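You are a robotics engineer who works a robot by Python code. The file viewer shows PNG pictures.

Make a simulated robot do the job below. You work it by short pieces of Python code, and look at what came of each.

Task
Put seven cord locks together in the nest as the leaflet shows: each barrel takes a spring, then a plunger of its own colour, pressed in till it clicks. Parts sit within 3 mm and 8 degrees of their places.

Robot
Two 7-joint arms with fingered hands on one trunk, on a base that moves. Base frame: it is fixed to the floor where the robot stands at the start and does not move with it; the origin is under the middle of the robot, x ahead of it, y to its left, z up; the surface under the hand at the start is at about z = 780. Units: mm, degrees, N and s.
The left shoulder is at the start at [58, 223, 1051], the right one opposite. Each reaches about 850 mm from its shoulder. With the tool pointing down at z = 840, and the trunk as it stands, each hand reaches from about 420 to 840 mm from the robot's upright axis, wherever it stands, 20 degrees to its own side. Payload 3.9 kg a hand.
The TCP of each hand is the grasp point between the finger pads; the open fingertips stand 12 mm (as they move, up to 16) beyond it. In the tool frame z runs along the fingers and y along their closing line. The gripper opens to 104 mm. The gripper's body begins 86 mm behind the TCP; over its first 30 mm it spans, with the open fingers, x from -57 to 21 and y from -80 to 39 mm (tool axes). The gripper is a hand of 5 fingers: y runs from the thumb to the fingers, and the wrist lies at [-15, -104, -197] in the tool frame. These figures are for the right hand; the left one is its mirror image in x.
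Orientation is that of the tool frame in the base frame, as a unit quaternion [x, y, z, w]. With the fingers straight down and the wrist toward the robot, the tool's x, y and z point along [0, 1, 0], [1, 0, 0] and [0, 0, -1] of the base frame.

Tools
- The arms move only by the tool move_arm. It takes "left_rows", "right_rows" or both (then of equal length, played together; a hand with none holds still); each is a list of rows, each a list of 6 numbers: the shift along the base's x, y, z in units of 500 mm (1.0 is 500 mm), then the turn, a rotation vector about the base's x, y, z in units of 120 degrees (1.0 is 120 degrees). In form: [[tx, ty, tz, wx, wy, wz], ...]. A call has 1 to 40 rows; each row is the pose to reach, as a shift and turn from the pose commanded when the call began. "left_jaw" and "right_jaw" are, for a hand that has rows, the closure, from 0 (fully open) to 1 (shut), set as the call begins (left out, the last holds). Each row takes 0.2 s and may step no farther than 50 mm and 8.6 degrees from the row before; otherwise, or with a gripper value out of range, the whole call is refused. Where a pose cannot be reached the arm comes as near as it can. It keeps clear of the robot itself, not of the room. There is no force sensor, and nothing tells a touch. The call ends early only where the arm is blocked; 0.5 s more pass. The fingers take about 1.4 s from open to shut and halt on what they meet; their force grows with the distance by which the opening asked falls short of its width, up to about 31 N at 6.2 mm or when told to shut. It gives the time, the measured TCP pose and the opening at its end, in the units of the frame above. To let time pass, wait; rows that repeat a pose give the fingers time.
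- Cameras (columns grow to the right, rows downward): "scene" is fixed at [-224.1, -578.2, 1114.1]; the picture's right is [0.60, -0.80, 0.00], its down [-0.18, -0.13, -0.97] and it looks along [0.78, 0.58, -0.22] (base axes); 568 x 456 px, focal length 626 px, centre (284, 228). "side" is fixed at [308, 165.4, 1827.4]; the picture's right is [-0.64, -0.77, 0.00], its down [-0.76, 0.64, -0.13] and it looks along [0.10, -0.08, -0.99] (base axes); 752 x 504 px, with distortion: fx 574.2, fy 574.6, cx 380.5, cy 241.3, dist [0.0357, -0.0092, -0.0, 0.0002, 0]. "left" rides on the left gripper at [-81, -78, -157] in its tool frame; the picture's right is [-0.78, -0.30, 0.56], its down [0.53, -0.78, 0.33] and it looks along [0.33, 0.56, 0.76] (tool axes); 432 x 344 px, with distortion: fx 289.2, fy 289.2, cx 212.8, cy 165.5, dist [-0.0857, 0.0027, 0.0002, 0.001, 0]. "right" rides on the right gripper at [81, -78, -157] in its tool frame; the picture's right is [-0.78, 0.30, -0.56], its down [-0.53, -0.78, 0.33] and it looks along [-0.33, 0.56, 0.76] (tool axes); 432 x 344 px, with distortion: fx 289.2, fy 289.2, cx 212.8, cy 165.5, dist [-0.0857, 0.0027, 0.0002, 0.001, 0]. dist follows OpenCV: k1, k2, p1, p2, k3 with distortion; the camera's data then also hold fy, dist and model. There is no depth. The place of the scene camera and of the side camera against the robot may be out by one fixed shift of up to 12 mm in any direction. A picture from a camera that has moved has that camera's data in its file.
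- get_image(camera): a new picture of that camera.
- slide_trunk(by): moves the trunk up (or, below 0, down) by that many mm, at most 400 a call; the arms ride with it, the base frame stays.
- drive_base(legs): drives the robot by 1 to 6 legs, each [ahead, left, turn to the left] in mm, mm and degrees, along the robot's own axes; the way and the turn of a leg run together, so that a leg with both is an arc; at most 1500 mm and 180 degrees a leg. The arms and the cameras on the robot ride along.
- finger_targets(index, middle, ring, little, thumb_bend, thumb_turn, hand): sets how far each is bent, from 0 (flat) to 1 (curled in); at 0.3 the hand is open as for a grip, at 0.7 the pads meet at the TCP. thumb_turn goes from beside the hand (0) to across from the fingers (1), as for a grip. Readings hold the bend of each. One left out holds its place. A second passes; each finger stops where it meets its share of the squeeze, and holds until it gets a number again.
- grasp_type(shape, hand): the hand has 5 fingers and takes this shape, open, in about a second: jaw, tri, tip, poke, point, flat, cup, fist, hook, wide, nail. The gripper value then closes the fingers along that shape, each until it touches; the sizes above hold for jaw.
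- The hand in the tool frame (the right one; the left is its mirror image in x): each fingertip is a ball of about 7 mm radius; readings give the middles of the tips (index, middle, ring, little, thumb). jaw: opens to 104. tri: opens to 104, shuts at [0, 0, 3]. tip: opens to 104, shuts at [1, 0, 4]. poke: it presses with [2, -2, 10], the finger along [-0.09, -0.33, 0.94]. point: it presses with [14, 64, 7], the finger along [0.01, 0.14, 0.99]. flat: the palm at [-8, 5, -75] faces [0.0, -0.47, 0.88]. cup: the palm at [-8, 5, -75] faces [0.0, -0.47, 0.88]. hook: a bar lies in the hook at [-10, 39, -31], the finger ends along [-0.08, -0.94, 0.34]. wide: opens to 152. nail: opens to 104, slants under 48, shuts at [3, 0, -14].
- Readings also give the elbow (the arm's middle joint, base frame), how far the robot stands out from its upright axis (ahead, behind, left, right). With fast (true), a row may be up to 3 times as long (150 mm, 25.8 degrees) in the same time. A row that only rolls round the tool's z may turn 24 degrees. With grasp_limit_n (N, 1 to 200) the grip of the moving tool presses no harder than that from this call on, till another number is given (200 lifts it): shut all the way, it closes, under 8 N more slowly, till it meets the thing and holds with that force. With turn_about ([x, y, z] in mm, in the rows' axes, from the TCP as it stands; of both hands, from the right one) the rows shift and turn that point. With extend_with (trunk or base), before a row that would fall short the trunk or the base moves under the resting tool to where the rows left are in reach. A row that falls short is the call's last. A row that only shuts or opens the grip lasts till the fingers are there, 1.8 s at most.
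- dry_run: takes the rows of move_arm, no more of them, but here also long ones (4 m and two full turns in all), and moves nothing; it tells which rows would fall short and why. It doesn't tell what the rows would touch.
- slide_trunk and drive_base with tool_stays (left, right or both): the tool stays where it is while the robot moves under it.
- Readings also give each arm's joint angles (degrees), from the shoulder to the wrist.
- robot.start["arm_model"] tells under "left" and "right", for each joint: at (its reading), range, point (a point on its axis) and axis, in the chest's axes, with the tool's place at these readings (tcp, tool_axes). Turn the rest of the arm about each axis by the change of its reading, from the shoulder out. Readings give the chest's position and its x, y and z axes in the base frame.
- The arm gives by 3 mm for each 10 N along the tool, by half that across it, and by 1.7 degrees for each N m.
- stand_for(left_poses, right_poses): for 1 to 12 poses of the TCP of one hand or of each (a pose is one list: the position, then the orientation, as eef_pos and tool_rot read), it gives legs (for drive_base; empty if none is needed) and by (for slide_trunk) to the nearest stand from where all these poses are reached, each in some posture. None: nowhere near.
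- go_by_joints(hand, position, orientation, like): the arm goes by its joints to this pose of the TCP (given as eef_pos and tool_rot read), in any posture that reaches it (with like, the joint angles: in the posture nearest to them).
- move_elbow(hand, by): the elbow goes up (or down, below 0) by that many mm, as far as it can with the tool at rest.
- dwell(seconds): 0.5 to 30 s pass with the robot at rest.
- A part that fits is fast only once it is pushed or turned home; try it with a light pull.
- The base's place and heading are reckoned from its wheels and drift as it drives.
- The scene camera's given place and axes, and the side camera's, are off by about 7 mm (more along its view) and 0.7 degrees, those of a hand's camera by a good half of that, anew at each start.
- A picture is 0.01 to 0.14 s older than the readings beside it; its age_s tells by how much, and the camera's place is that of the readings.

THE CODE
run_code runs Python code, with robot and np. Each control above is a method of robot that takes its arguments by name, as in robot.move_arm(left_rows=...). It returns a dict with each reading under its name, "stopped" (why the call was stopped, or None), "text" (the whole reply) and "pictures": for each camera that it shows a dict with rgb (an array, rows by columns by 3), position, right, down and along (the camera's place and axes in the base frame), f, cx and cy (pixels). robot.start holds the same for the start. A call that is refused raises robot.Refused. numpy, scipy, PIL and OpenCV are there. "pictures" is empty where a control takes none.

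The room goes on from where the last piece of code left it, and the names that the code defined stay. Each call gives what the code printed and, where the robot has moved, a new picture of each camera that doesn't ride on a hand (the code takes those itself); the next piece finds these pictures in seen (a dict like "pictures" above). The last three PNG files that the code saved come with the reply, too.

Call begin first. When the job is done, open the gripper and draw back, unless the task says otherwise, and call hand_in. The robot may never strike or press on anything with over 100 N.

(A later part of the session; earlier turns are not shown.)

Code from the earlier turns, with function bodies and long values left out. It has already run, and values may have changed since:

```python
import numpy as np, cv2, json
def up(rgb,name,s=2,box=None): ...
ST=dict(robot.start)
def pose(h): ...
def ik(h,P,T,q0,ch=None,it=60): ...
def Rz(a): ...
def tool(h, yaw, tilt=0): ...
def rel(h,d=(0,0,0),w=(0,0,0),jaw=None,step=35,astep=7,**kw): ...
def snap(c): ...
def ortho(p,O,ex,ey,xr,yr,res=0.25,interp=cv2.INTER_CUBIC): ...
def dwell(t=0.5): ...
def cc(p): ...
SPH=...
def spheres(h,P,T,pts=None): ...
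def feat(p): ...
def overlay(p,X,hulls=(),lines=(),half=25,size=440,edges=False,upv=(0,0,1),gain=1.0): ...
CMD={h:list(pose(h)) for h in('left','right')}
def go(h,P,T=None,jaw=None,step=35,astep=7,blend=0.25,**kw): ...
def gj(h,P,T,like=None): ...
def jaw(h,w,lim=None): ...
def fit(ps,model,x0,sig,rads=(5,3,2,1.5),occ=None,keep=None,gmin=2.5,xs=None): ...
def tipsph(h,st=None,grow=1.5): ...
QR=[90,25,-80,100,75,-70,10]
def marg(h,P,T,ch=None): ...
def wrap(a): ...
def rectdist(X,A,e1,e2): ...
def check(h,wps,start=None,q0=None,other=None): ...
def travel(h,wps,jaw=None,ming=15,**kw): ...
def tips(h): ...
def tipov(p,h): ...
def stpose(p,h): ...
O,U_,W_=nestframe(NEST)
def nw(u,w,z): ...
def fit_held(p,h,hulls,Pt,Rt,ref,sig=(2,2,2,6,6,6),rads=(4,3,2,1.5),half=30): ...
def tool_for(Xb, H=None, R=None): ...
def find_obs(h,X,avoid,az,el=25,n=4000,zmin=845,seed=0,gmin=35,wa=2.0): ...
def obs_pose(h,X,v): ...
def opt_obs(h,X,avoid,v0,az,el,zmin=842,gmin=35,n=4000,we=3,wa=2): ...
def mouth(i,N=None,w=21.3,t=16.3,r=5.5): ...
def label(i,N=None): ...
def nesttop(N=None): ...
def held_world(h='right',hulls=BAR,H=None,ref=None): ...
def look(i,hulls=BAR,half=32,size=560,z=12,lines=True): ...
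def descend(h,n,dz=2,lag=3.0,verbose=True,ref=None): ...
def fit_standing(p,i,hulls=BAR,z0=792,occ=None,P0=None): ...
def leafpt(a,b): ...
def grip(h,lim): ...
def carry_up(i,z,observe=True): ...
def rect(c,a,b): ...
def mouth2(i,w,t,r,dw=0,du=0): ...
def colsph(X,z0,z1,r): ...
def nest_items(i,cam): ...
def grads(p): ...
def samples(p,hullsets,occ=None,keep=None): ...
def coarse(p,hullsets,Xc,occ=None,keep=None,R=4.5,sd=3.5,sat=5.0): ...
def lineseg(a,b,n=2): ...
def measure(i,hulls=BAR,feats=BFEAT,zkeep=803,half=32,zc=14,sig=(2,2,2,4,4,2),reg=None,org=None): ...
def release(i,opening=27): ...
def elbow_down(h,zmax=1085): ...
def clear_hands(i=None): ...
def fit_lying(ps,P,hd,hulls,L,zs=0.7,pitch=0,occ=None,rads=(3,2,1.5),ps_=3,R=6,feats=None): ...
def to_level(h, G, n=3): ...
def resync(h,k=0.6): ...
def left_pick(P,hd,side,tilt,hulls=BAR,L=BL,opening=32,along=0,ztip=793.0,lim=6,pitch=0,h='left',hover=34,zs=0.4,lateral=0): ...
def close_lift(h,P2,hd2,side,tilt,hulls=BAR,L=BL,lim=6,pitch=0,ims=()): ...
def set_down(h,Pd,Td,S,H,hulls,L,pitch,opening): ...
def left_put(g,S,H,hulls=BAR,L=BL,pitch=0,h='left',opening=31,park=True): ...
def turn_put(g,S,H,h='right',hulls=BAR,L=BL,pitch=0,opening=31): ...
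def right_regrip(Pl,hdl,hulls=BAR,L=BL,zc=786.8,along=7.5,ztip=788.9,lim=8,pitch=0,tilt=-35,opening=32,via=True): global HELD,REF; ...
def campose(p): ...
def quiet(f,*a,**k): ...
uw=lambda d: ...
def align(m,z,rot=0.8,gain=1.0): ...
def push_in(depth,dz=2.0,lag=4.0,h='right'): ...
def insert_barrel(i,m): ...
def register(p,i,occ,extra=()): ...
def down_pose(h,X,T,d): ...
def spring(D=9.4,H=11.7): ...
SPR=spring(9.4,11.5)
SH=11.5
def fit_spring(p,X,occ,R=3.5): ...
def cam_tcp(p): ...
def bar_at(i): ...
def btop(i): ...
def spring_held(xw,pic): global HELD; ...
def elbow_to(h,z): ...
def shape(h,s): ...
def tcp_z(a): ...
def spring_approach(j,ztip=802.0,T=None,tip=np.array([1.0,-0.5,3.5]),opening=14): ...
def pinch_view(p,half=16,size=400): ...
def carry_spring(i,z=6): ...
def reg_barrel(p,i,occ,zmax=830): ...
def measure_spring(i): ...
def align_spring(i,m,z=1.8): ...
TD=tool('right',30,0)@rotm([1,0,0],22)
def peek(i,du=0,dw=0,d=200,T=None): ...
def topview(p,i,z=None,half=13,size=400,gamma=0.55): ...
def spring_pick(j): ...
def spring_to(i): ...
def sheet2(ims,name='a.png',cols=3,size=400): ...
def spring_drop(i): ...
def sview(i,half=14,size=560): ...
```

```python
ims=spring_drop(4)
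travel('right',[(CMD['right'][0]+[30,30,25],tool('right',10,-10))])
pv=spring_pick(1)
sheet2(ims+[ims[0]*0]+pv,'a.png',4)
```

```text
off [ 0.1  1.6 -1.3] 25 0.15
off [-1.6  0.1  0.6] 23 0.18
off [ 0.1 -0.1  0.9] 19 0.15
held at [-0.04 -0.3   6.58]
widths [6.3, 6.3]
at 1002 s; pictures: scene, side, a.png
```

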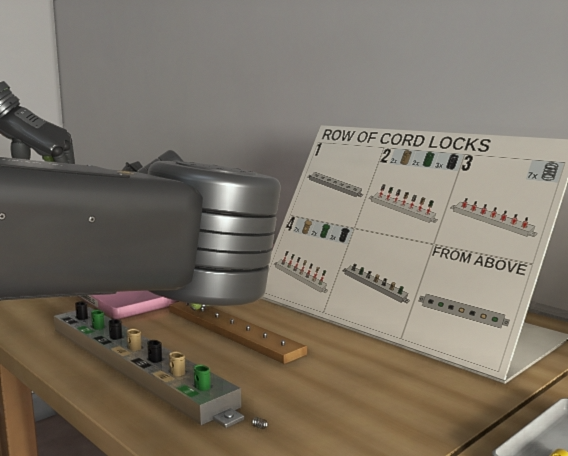

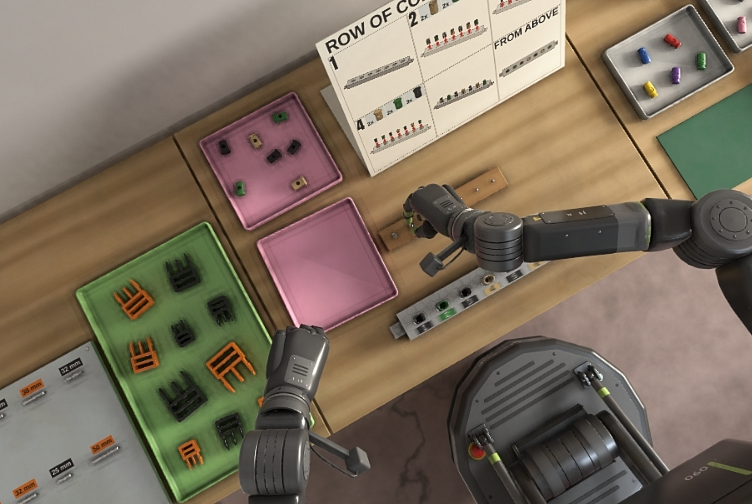

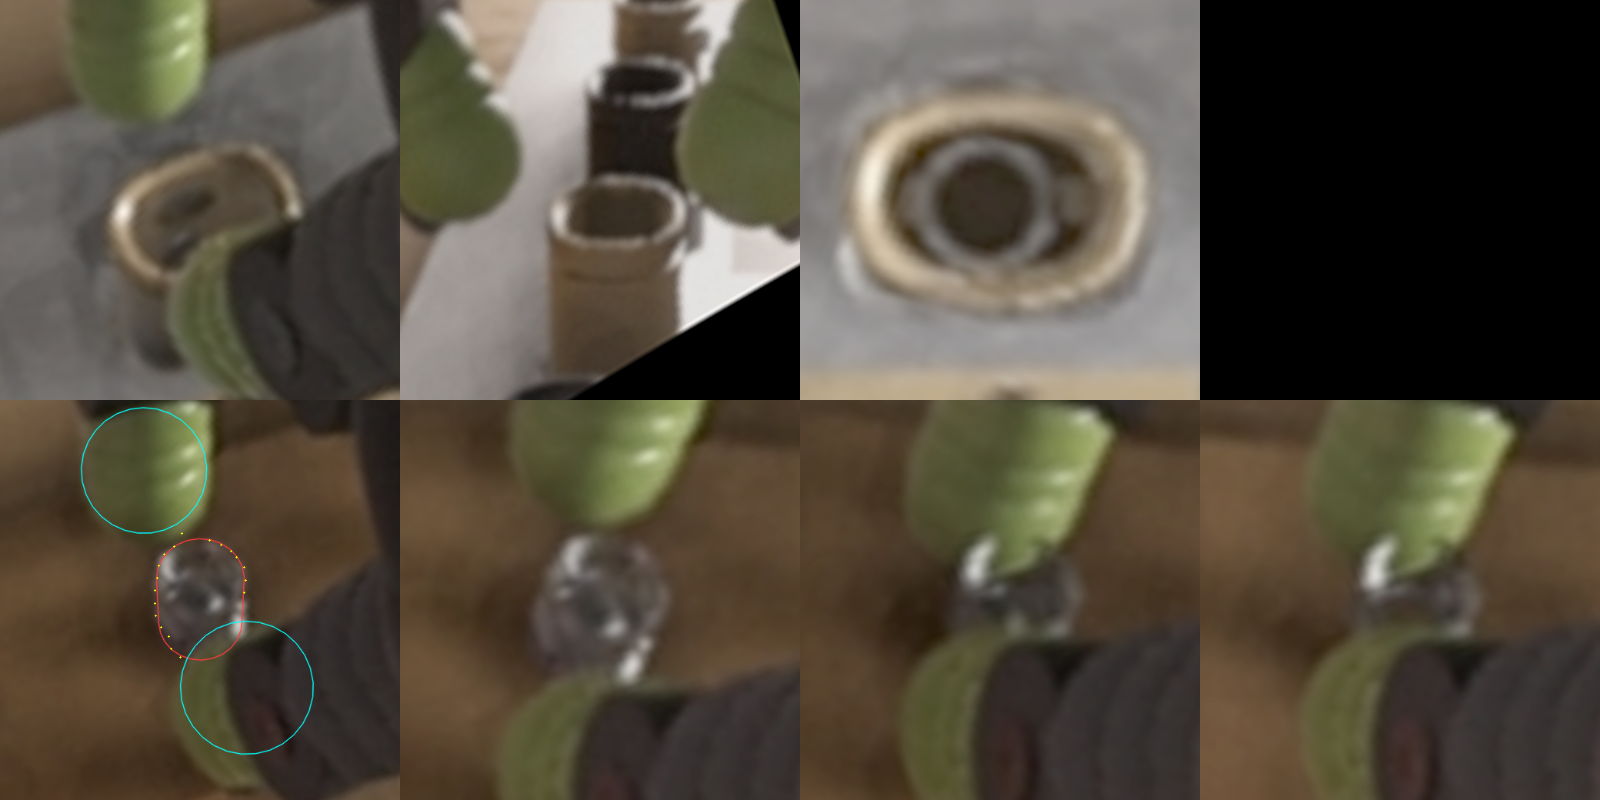

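```python
rel('right',[0,0,7],step=2);dwell(1)
carry_spring(3,7)
rel('right',W_*1.5+[0,0,-3],step=2);dwell()
sheet2(sview(3),'a.png',2,560)
```

```text
width 6.3
right [-0.76  0.67  0.27  0.21]
left [0.   0.   1.59 0.53]
at 1015 s; pictures: scene, side, a.png
```

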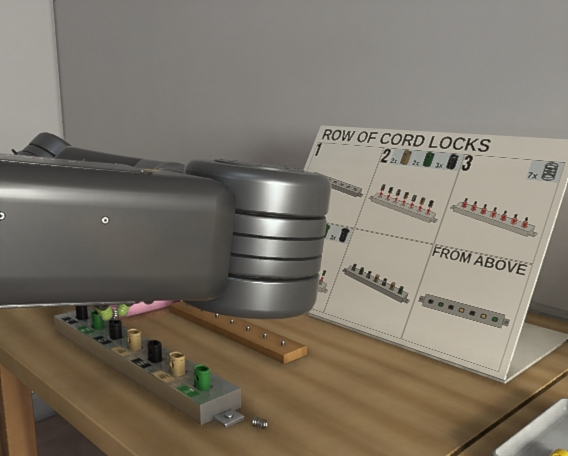

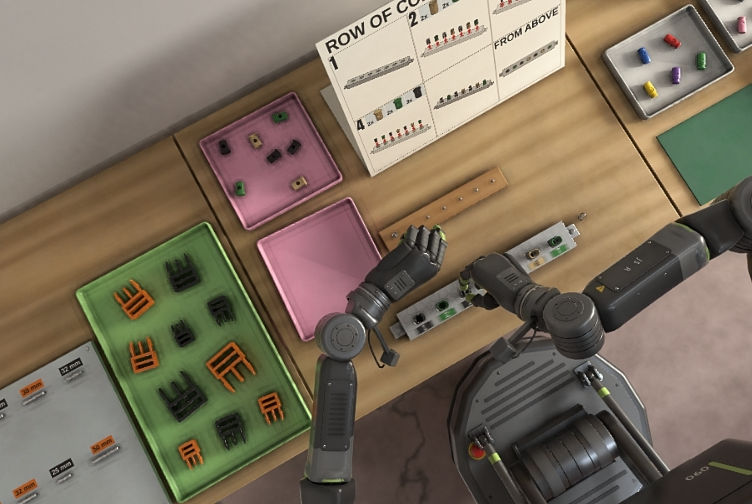

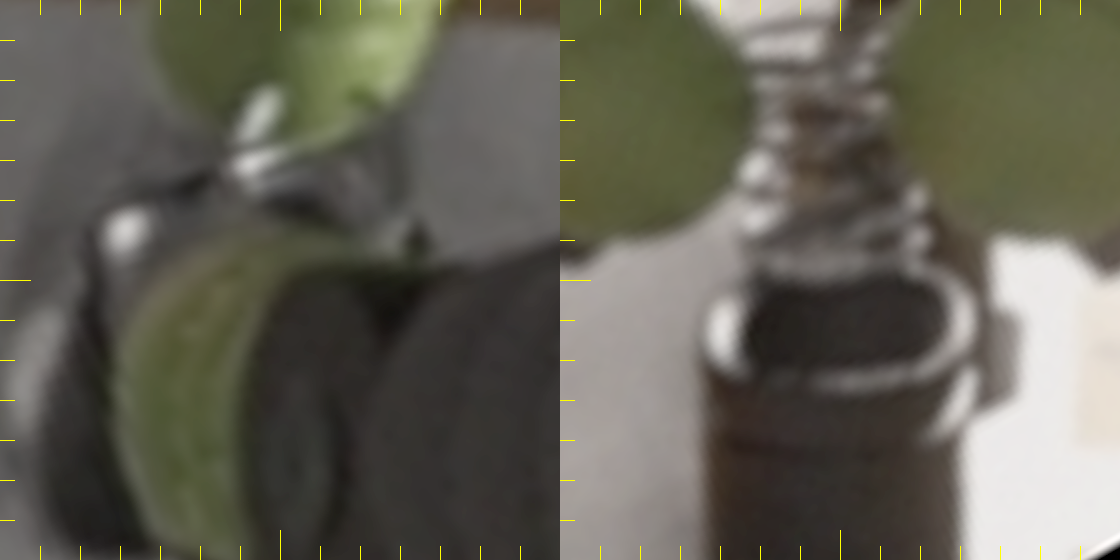

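```python
rel('right',W_*-0.4+U_*-0.3+[0,0,-4],step=1.5);dwell()
sheet2(sview(3),'a.png',2,560)
```

```text
right [0.11 0.2  0.07 0.09]
left [0.   0.   1.63 1.74]
at 1016 s; pictures: scene, side, a.png
```

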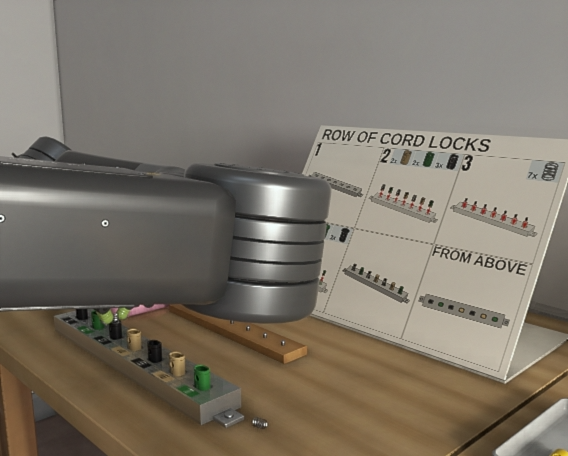

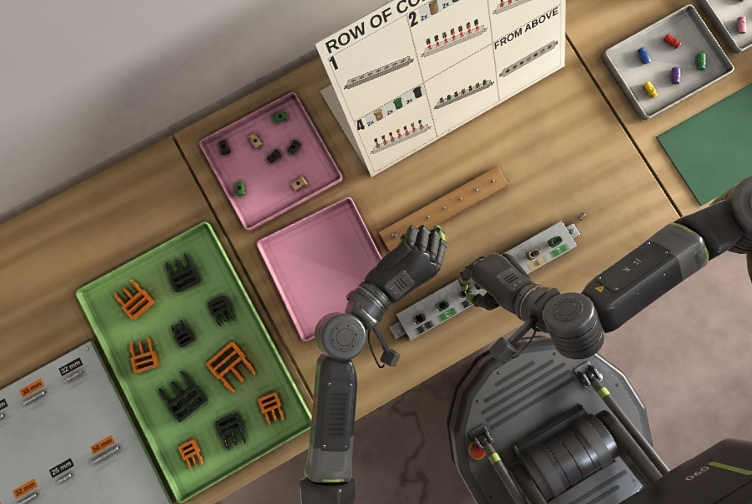

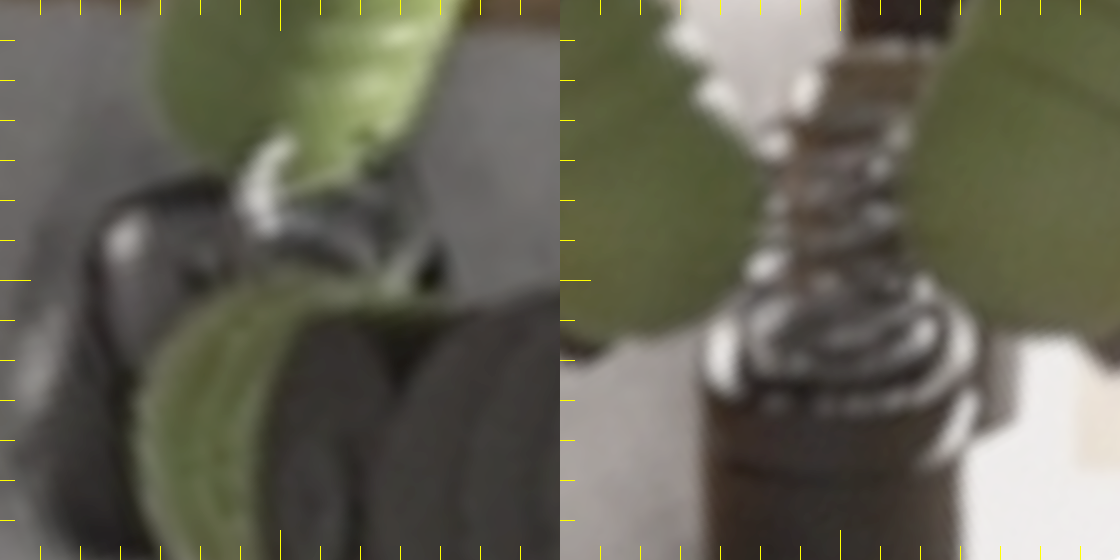

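```python
rel('right',U_*-1.1,step=1);rel('right',[0,0,-2.0],step=1);dwell()
sheet2(sview(3),'a.png',2,560);print(ST['right_width'])
```

```text
right [ 0.23 -1.35  0.43 -0.11]
left [0.   0.   1.65 1.17]
7.2
at 1018 s; pictures: scene, side, a.png
```

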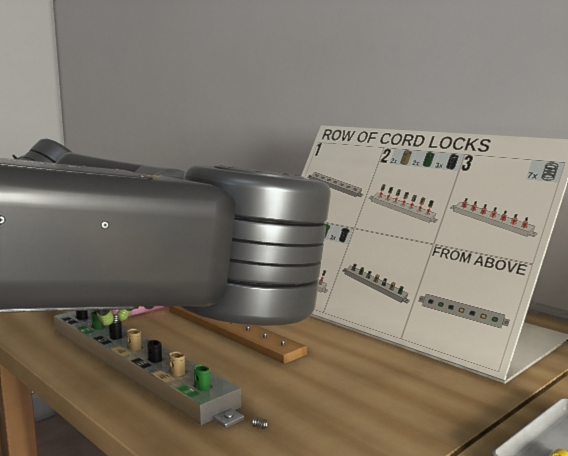

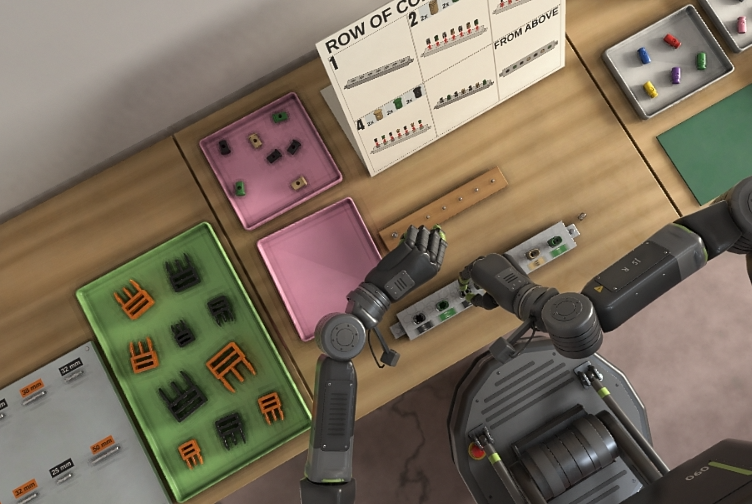

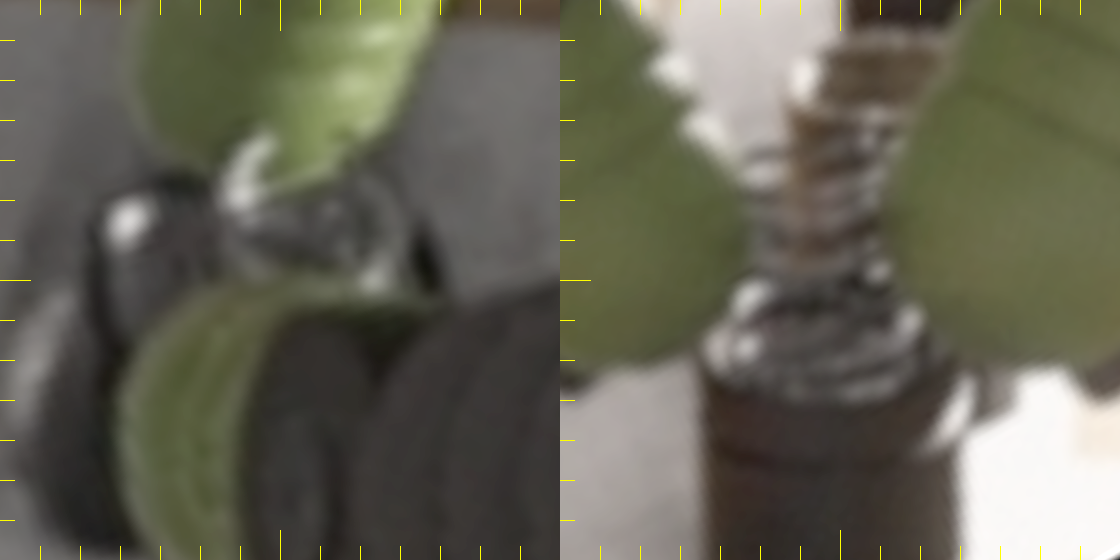

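```python
rel('right',W_*-0.4,step=1);dwell()
ims=spring_drop(3)
travel('right',[(CMD['right'][0]+[30,30,25],tool('right',10,-10))])
pv=spring_pick(0)
sheet2(ims+[ims[0]*0]+pv,'a.png',4)
```

```text
off [ 1.8 -0.7 -0.3] 18 0.09
off [-0.3 -0.7  0.6] 22 0.2
held at [ 0.2 -0.3  6.8]
widths [4.3, 4.3]
at 1043 s; pictures: scene, side, a.png
```

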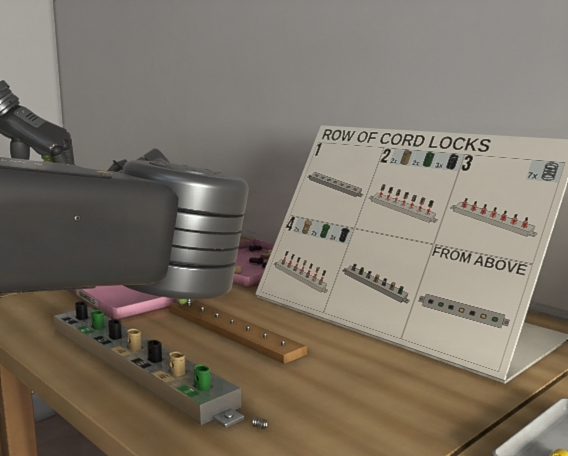

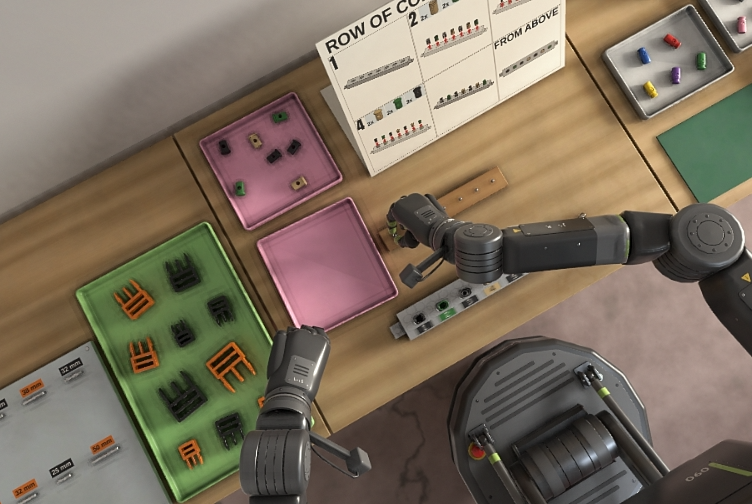

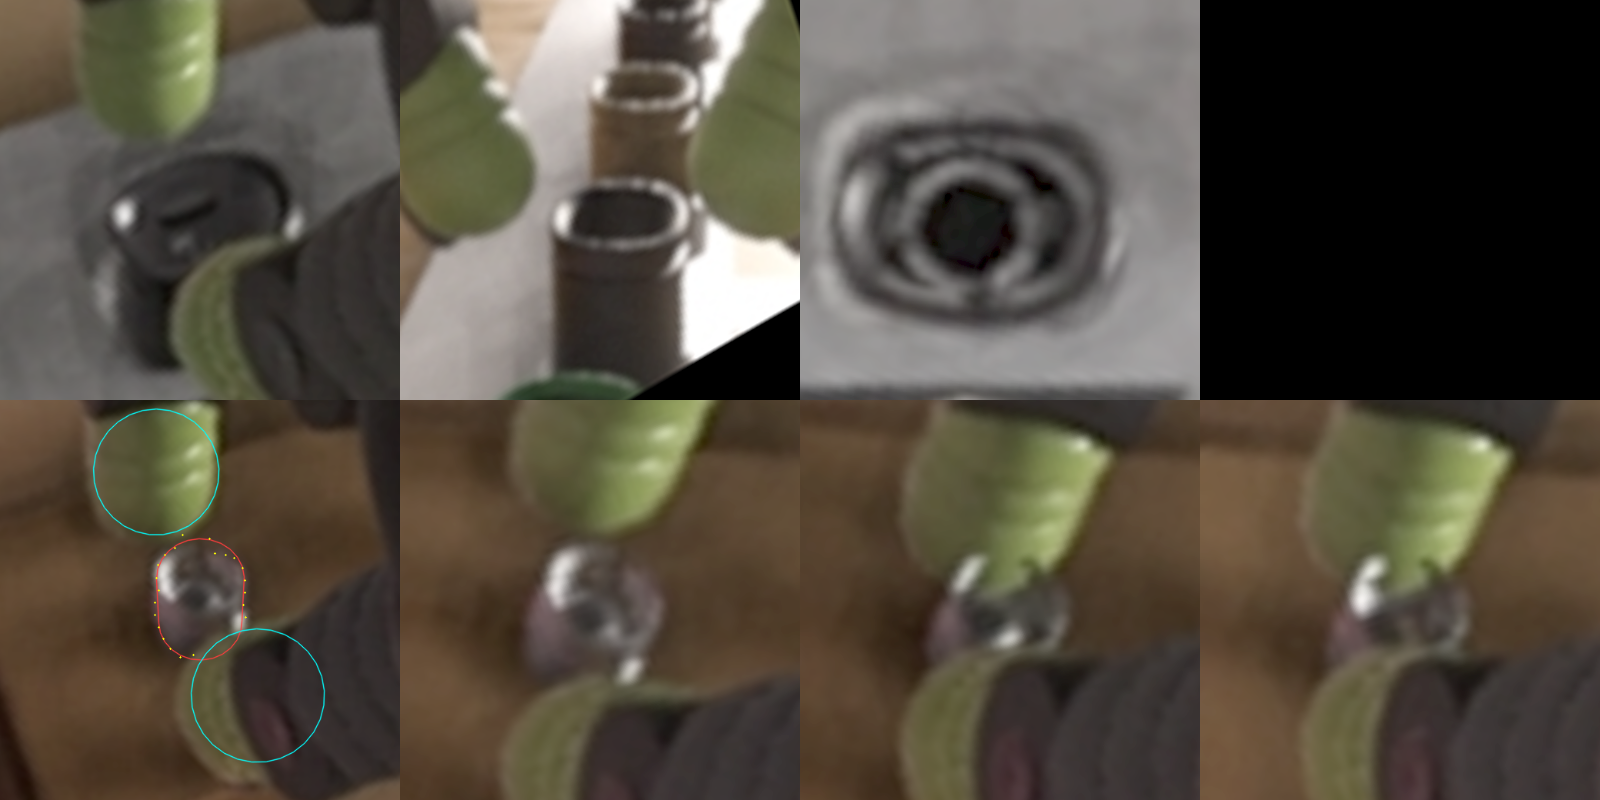

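```python
rel('right',[0,0,7],step=2);dwell(1)
carry_spring(2,7)
rel('right',W_*1.5+[0,0,-3],step=2);dwell()
sheet2(sview(2),'a.png',2,560)
```

```text
width 4.3
right [ 0.97 -0.88  0.44 -0.22]
left [ 0.    0.    1.75 -0.68]
at 1056 s; pictures: scene, side, a.png
```

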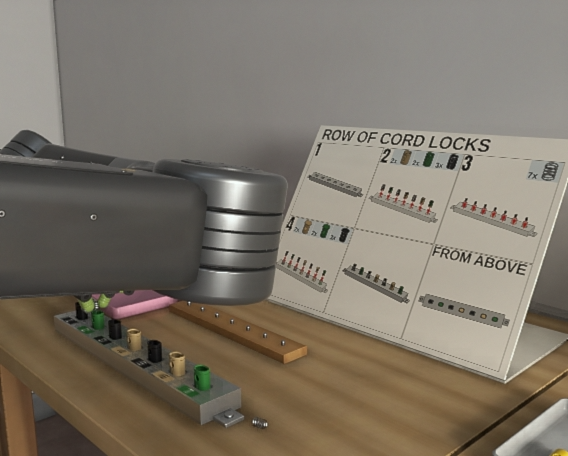

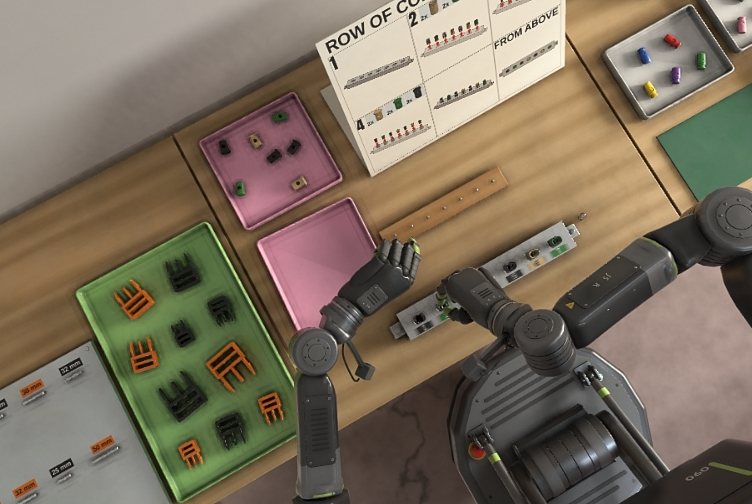

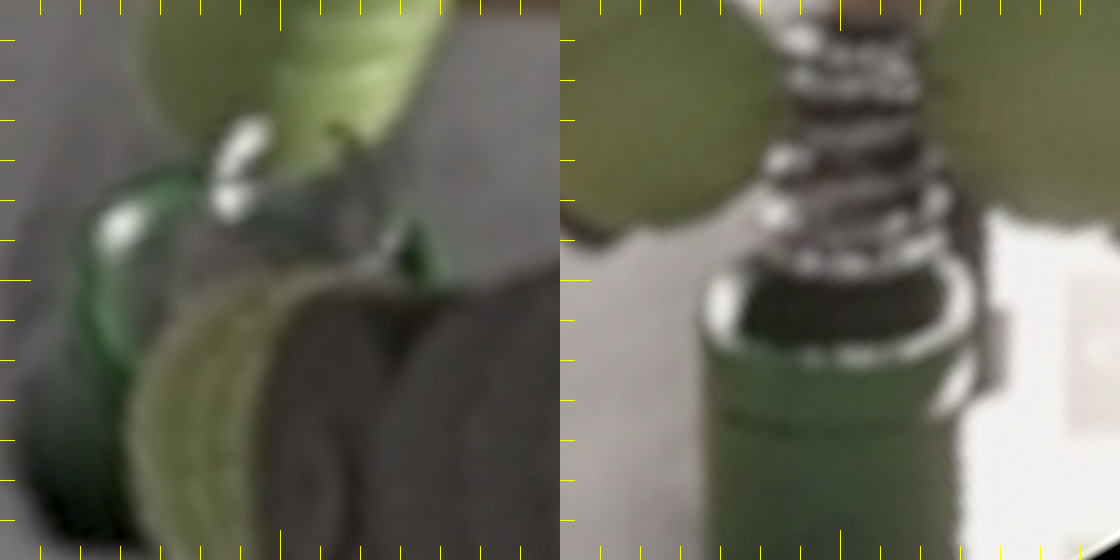

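```python
rel('right',W_*0.7+[0,0,-2.8],step=1.5);dwell()
sheet2(sview(2),'a.png',2,560)
```

```text
right [ 1.28 -0.39  0.43 -0.17]
left [0.   0.   1.7  1.34]
at 1057 s; pictures: scene, side, a.png
```

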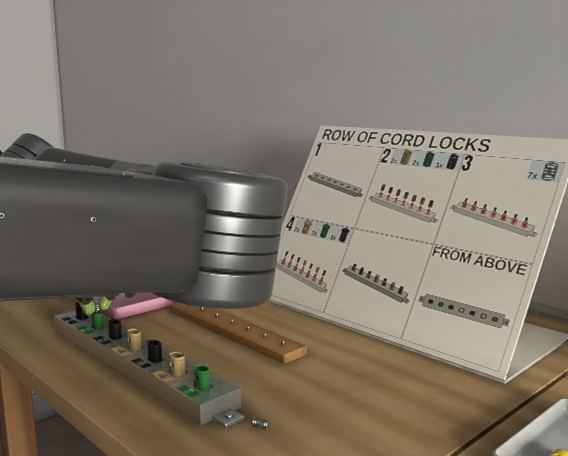

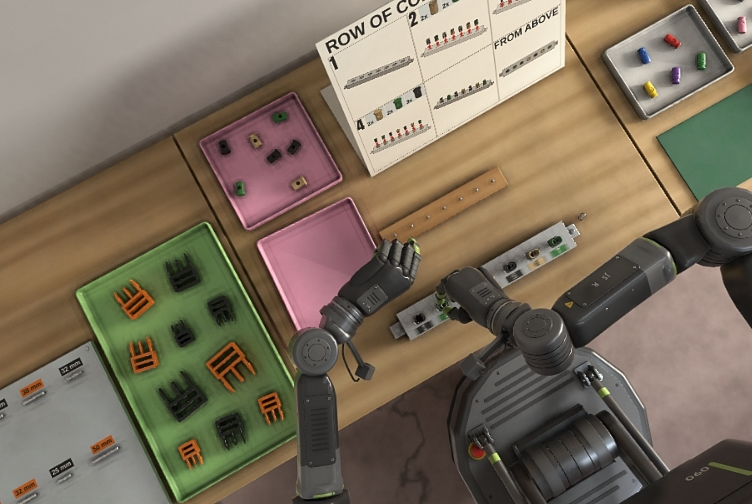

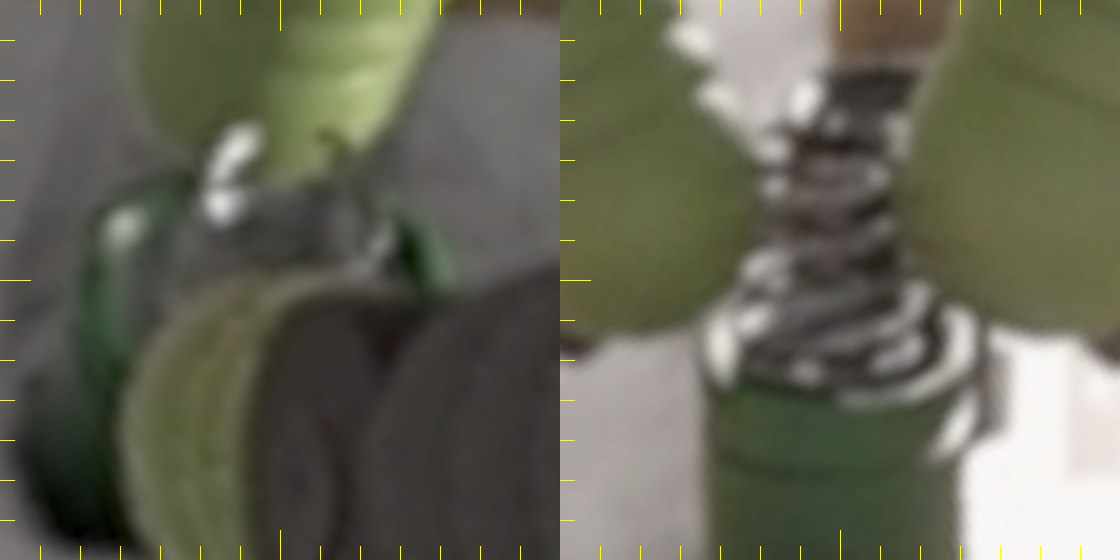

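```python
rel('right',W_*-0.4+[0,0,-1.9],step=1);dwell()
sheet2(sview(2),'a.png',2,560);print(ST['right_width'])
```

```text
right [ 0.16 -0.6   0.4  -0.25]
left [0.   0.   1.61 0.57]
4.3
at 1058 s; pictures: scene, side, a.png
```

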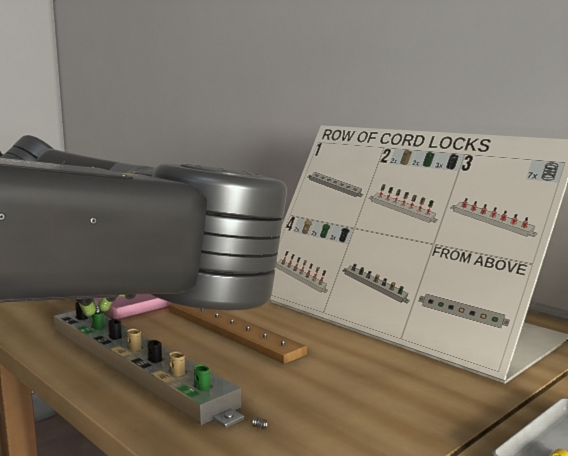

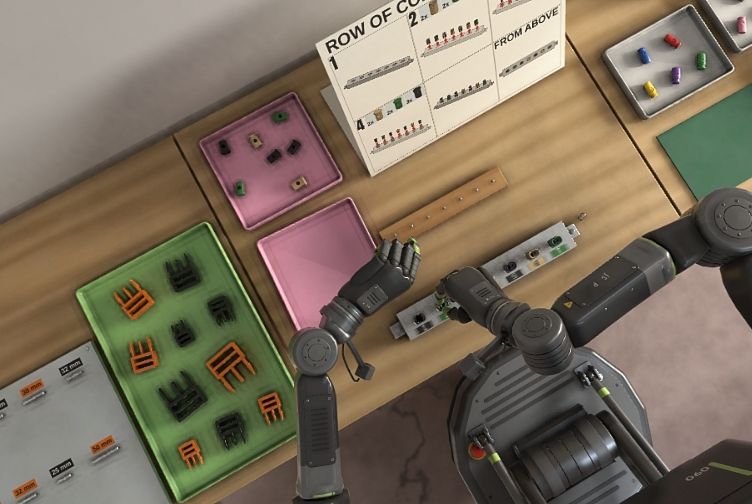

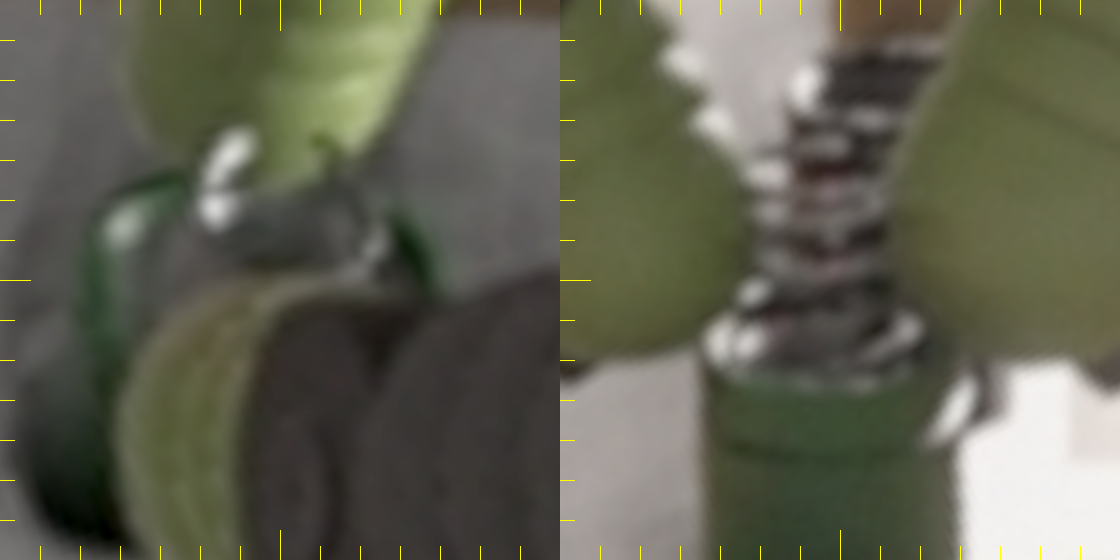

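```python
rel('right',W_*-0.4,step=1);dwell()
ims=spring_drop(2)
LS=np.array([208,-222,784.7])
P=down_pose('right',LS,TD,215);print(P)
travel('right',[(CMD['right'][0]+[0,0,15],TD),(P+[0,0,30],TD),(P,TD)]);dwell()
pa=cc(snap('right'))
im=ortho(pa,LS,U_,W_,(-30,30-1e-6),(-30+1e-6,30),0.1)
sheet2(ims+[im],'a.png',4)
up(pa['rgb'],'b.png',2)
```

```text
[ 260.63 -286.19  824.58]
at 1073 s; pictures: scene, side, a.png, b.png
```

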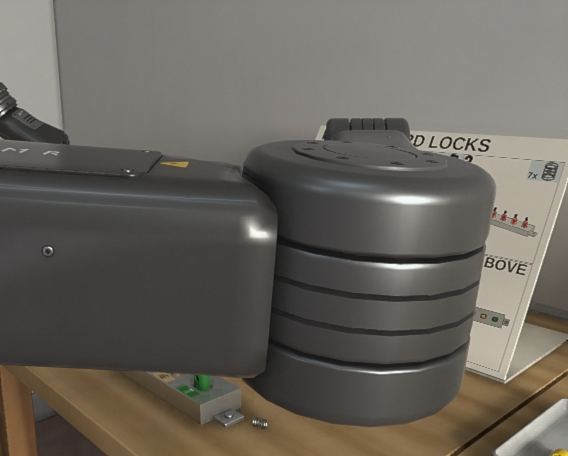

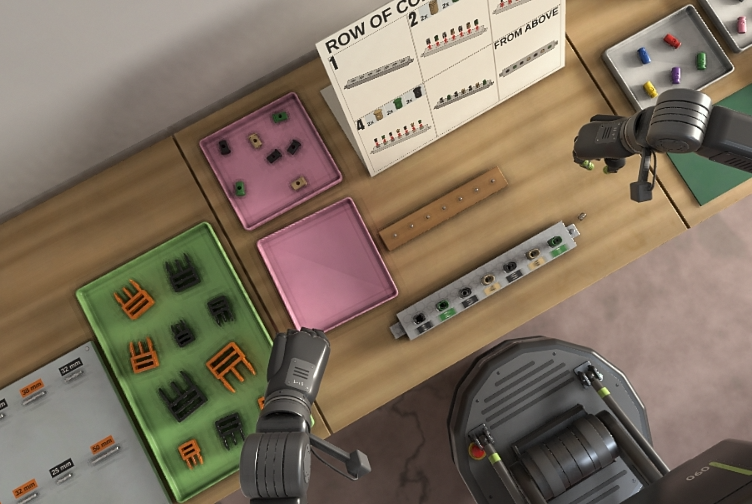

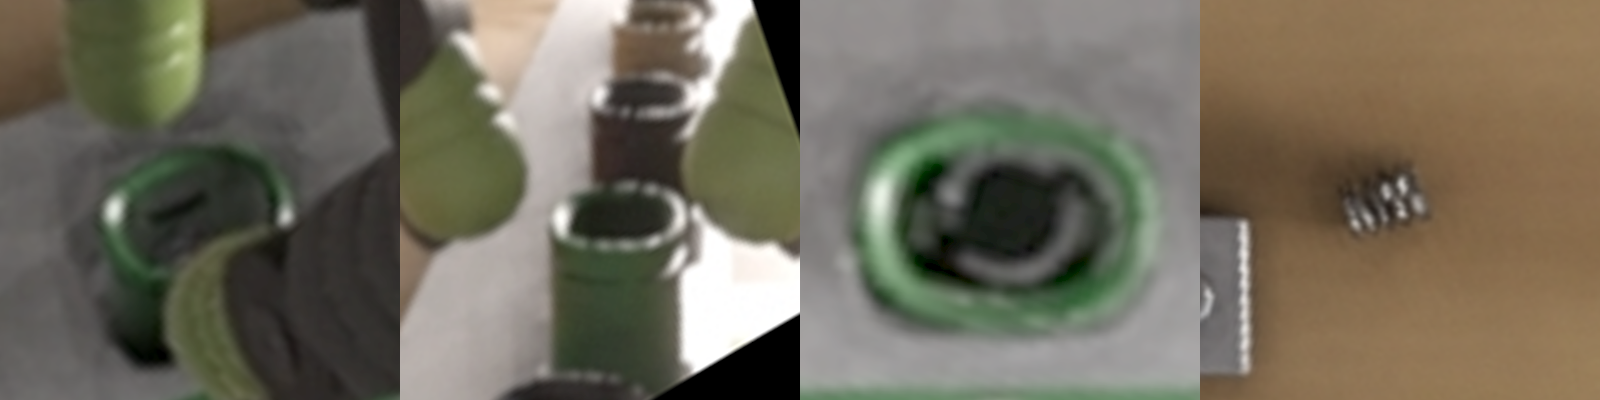

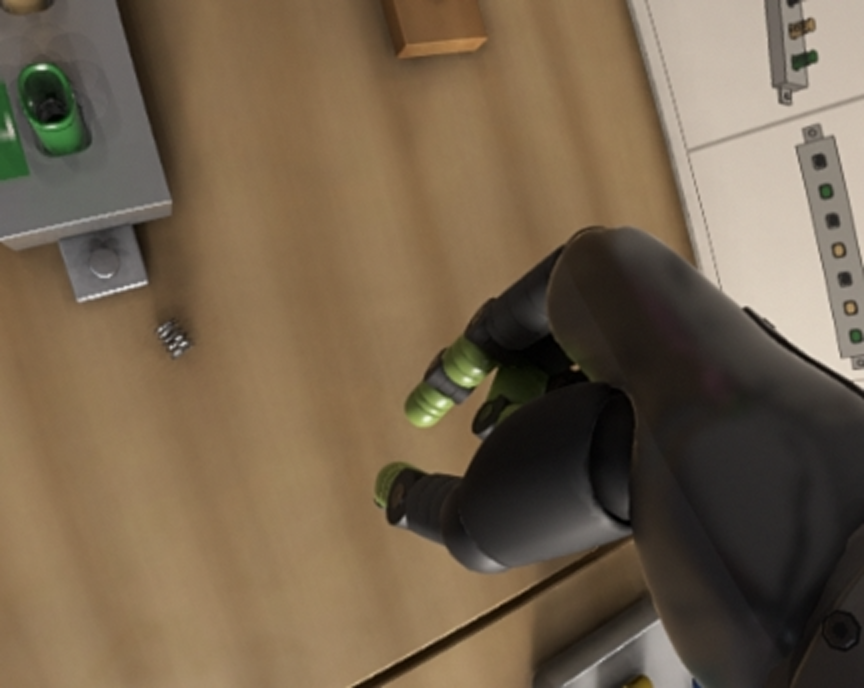

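```python
print(uw(LS-nw(0,0,0)),ST['right_elbow'],ST.keys())
```

```text
[213.7  13.9 784.7] [-19.3, -453.2, 1040.2] dict_keys(['stopped', 'text', 'clock', 'left_eef_pos', 'left_tool_rot', 'left_width', 'left_shape', 'left_bend', 'left_fingertips', 'left_joint angles', 'left_elbow', 'right_eef_pos', 'right_tool_rot', 'right_width', 'right_shape', 'right_bend', 'right_fingertips', 'right_joint angles', 'right_elbow', 'trunk travel left (down, up)', 'robot x, y, heading', 'stands out', 'chest position', 'chest axes', 'pictures', 'arm_model', "left joints allow a turn about the tool's z of", "right joints allow a turn about the tool's z of"])
at 1073 s; pictures: none, as the robot has not moved
```

```python
print(SPH)
NP=np.array([3,0,-14.])
for u,w in((200,-45),(225,-45),(250,-45),(225,-20)):
    for yaw in(60,80,100):
        out=[]
        for tilt in(65,72,80):
            T=tool('right',yaw,tilt);P=nw(u,w,789)-T@NP
            q,e,m,pts=ik('right',P,T,QR,None,60);S=spheres('right',P,T,pts)
            ww=(S[:,:3]-nw(0,0,0))@W_
            # distance of spheres to table slab (w>-95, z<780)
            dz=np.maximum(S[:,2]-780,0);dw=np.maximum(-95-ww,0);dd=np.hypot(dz,dw)-S[:,3]
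            out.append((int(m),round(e,1),pts[3].round().tolist(),int(dd[10:].min()),int(dd[:10].min())))
        print(u,w,yaw,out)
```

```text
[[   0.   20.    4.    7.]
 [   0.  -22.    3.    7.]
 [   4.   35.  -12.    9.]
 [   6.   40.  -35.   11.]
 [  10.   30.  -70.   15.]
 [ -18.    0.  -90.   45.]
 [   0.  -42.  -22.   11.]
 [   0.  -45.  -55.   22.]
 [ -25.   22.  -42.   22.]
 [ -40.   15.  -58.   18.]
 [ -15.  -50. -140.   42.]
 [ -15. -104. -197.   68.]
 [  81.  -78. -157.   27.]
 [  40.  -80. -160.   16.]]
200 -45 60 [(5, np.float64(0.0), [-135.0, -489.0, 942.0], 61, -2), (7, np.float64(0.0), [-138.0, -485.0, 930.0], 56, -1), (9, np.float64(0.0), [-141.0, -479.0, 917.0], 52, -3)]
200 -45 80 [(9, np.float64(0.0), [-185.0, -511.0, 974.0], 54, -2), (10, np.float64(0.0), [-190.0, -509.0, 965.0], 49, -1), (13, np.float64(0.0), [-192.0, -505.0, 954.0], 43, -2)]
200 -45 100 [(18, np.float64(0.0), [-185.0, -519.0, 1007.0], 42, -2), (19, np.float64(0.0), [-215.0, -511.0, 967.0], 34, -1), (22, np.float64(0.0), [-256.0, -484.0, 908.0], 24, -2)]
225 -45 60 [(5, np.float64(0.0), [-160.0, -502.0, 959.0], 61, -2), (6, np.float64(0.0), [-160.0, -498.0, 947.0], 56, -1), (9, np.float64(0.0), [-161.0, -493.0, 934.0], 52, -3)]
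225 -45 80 [(10, np.float64(0.0), [-206.0, -517.0, 990.0], 54, -2), (11, np.float64(0.0), [-210.0, -515.0, 980.0], 49, -1), (14, np.float64(0.0), [-209.0, -512.0, 970.0], 43, -2)]
225 -45 100 [(20, np.float64(0.0), [-198.0, -523.0, 1023.0], 42, -2), (21, np.float64(0.0), [-223.0, -517.0, 987.0], 34, -1), (23, np.float64(0.0), [-264.0, -493.0, 928.0], 24, -2)]
250 -45 60 [(5, np.float64(0.0), [-183.0, -512.0, 976.0], 61, -2), (6, np.float64(0.0), [-182.0, -508.0, 965.0], 56, -1), (9, np.float64(0.0), [-181.0, -503.0, 952.0], 52, -3)]
250 -45 80 [(11, np.float64(0.0), [-224.0, -521.0, 1005.0], 54, -2), (13, np.float64(0.0), [-226.0, -519.0, 997.0], 49, -1), (15, np.float64(0.0), [-224.0, -517.0, 987.0], 43, -2)]
250 -45 100 [(22, np.float64(0.0), [-214.0, -525.0, 1031.0], 42, -2), (23, np.float64(0.0), [-229.0, -521.0, 1008.0], 34, -1), (25, np.float64(0.0), [-262.0, -506.0, 958.0], 24, -2)]
225 -20 60 [(8, np.float64(0.0), [-149.0, -500.0, 959.0], 47, -2), (10, np.float64(0.0), [-150.0, -496.0, 948.0], 39, -1), (12, np.float64(0.0), [-150.0, -491.0, 936.0], 31, -3)]
225 -20 80 [(14, np.float64(0.0), [-194.0, -514.0, 982.0], 42, -2), (15, np.float64(0.0), [-200.0, -512.0, 971.0], 33, -1), (17, np.float64(0.0), [-201.0, -509.0, 961.0], 24, -3)]
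225 -20 100 [(24, np.float64(0.0), [-176.0, -521.0, 1026.0], 22, -2), (25, np.float64(0.0), [-200.0, -517.0, 991.0], 20, -1), (27, np.float64(0.0), [-234.0, -500.0, 938.0], 10, -3)]
at 1073 s; pictures: none, as the robot has not moved
```

```python
LS=LS-U_*2.1;hd=-86.5
TN=tool('right',hd+90,0)
G=np.r_[LS[:2],788.3]-TN@NP
travel('right',[(CMD['right'][0]+[0,0,25],TD),(G+[0,0,70],TN)])
shape('right','nail');jaw('right',21,5);dwell(1)
print(ST['right_width'],ST['right_fingertips'],ST['right_bend'],ST['right_elbow'])
travel('right',[(G+[0,0,25],TN)]);dwell()
pb=cc(snap('right'))
def fit_ls(ps,P,hd,occ=None):
    return fit_lying(ps,P,hd,SPR,SH,zs=0.2,occ=occ,ps_=2,R=4,feats=[])
P1,hd1,q,ims=fit_ls([pb,pa],LS,hd);print(P1,hd1,q)
sheet2(ims,'a.png',2,560);up(pb['rgb'],'b.png',2)
print(ST['right_fingertips'],tips('right'))
```

```text
21.5 [[2.6, 18.1, -14.1], [-9.6, -3.7, -46.9], [-25.3, -7.3, -55.0], [-35.8, -7.6, -62.5], [2.3, -19.5, -15.0]] [0.72, 0.93, 0.95, 0.96, 0.5, 1.0] [-75.6, -486.4, 1028.7]
[ 209.16 -220.06  784.7 ] -83.14877959895041 {'n': 56, 'med': 0.17, 'sd': array([0.38, 0.38, 0.2 , 1.58, 0.5 , 0.38, 0.38, 0.45, 0.38, 0.38, 0.5 ])}
[[2.6, 18.1, -14.1], [-9.6, -3.7, -46.9], [-25.3, -7.3, -55.0], [-35.8, -7.6, -62.5], [2.3, -19.5, -15.0]] [[ 225.2  -220.51  811.99]
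 [ 187.69 -223.2   812.9 ]]
at 1080 s; pictures: scene, side, a.png, b.png
```

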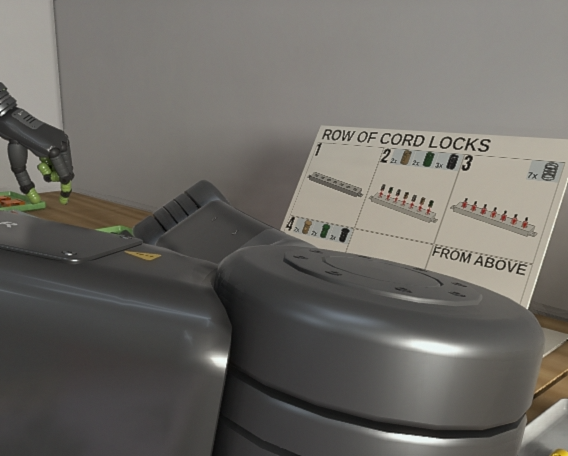

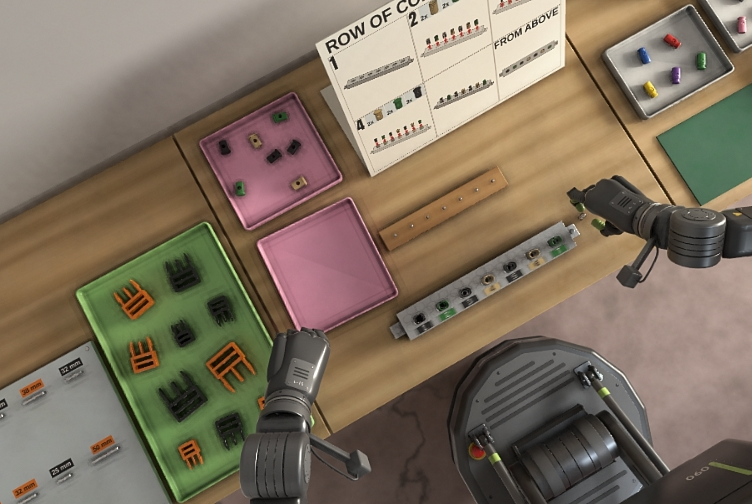

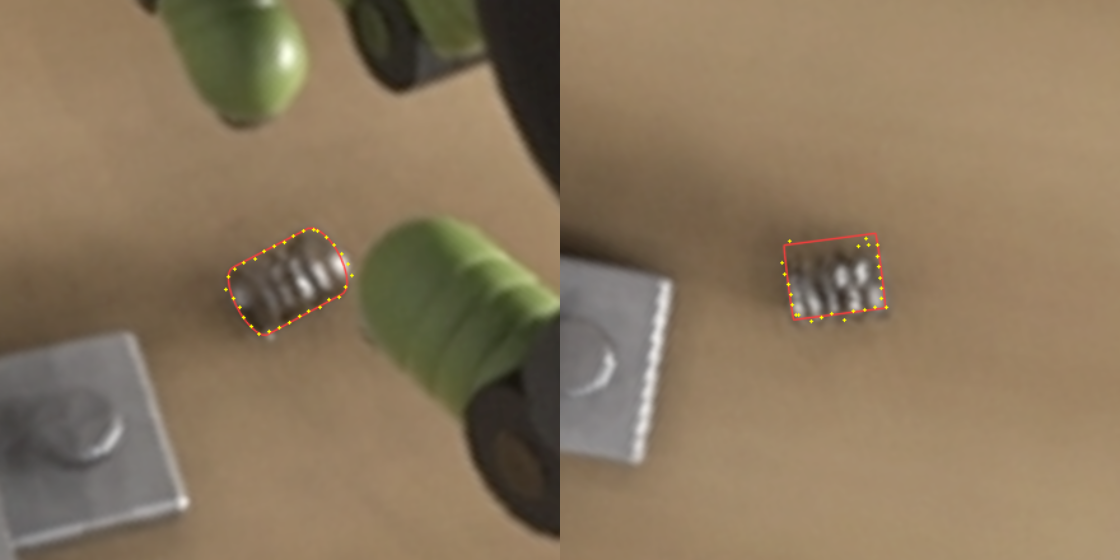

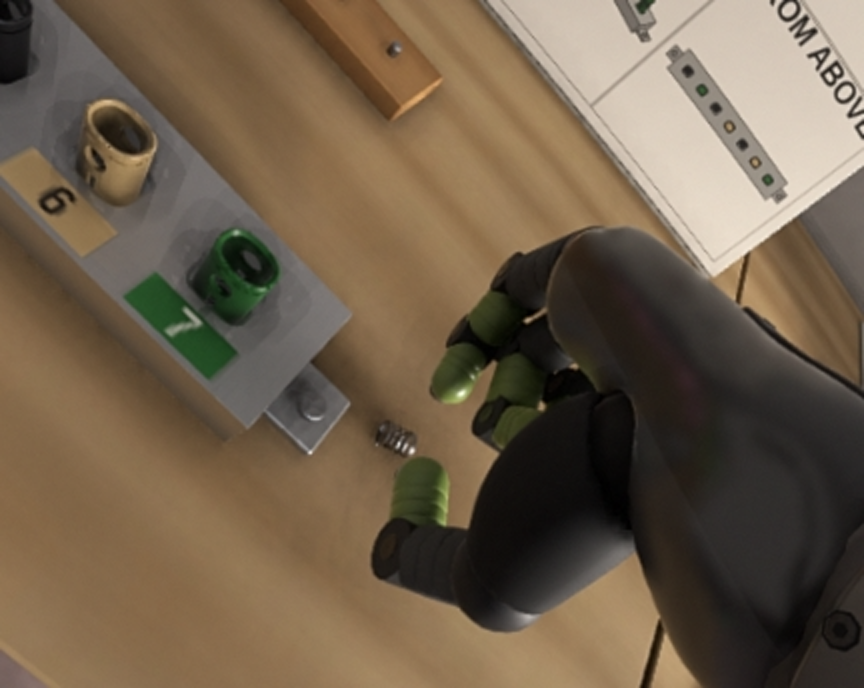

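```python
NP=np.array([2.5,-0.6,-14.4]);hd=-84.0
TN=tool('right',hd+90,0);hv=Rz(hd)@[1,0,0]
G=np.r_[(P1+hv*1.3)[:2],788.3]-TN@NP
go('right',G+[0,0,9],TN,step=8);dwell()
pc=cc(snap('right'));P2,hd2,q,ims=fit_ls([pc],P1,hd);print(P2,hd2,q['n'],q['med'])
d=np.r_[(P2+hv*1.3)[:2],788.3]-TN@NP-cam_tcp(pc);print('d',d,tcp_z(pc),G[2])
rel('right',[d[0],d[1],0]);dwell()
rel('right',[0,0,G[2]-tcp_z(pc)+1],step=2);dwell()
pd_=cc(snap('right'));P3,hd3,q,ims2=fit_ls([pd_],P2,hd);print(P3,hd3,q['n'],q['med'])
P_,T_=campose(pd_);print('spring in tool',T_.T@(P3-P_),tips('right'),pose('right')[0]-CMD['right'][0])
sheet2(ims+ims2,'a.png',2,560)
```

```text
[ 207.94 -220.59  784.69] -83.06652311869526 33 0.21
d [-0.44 -0.12 -8.05] 782.3752054231124 773.9
[ 207.63 -220.59  784.69] -84.14764561326714 34 0.16
spring in tool [  4.34  -0.97 -10.79] [[ 227.37 -220.62  788.55]
 [ 190.01 -224.85  789.56]] [ 0.02 -1.24 -1.12]
at 1084 s; pictures: scene, side, a.png
```

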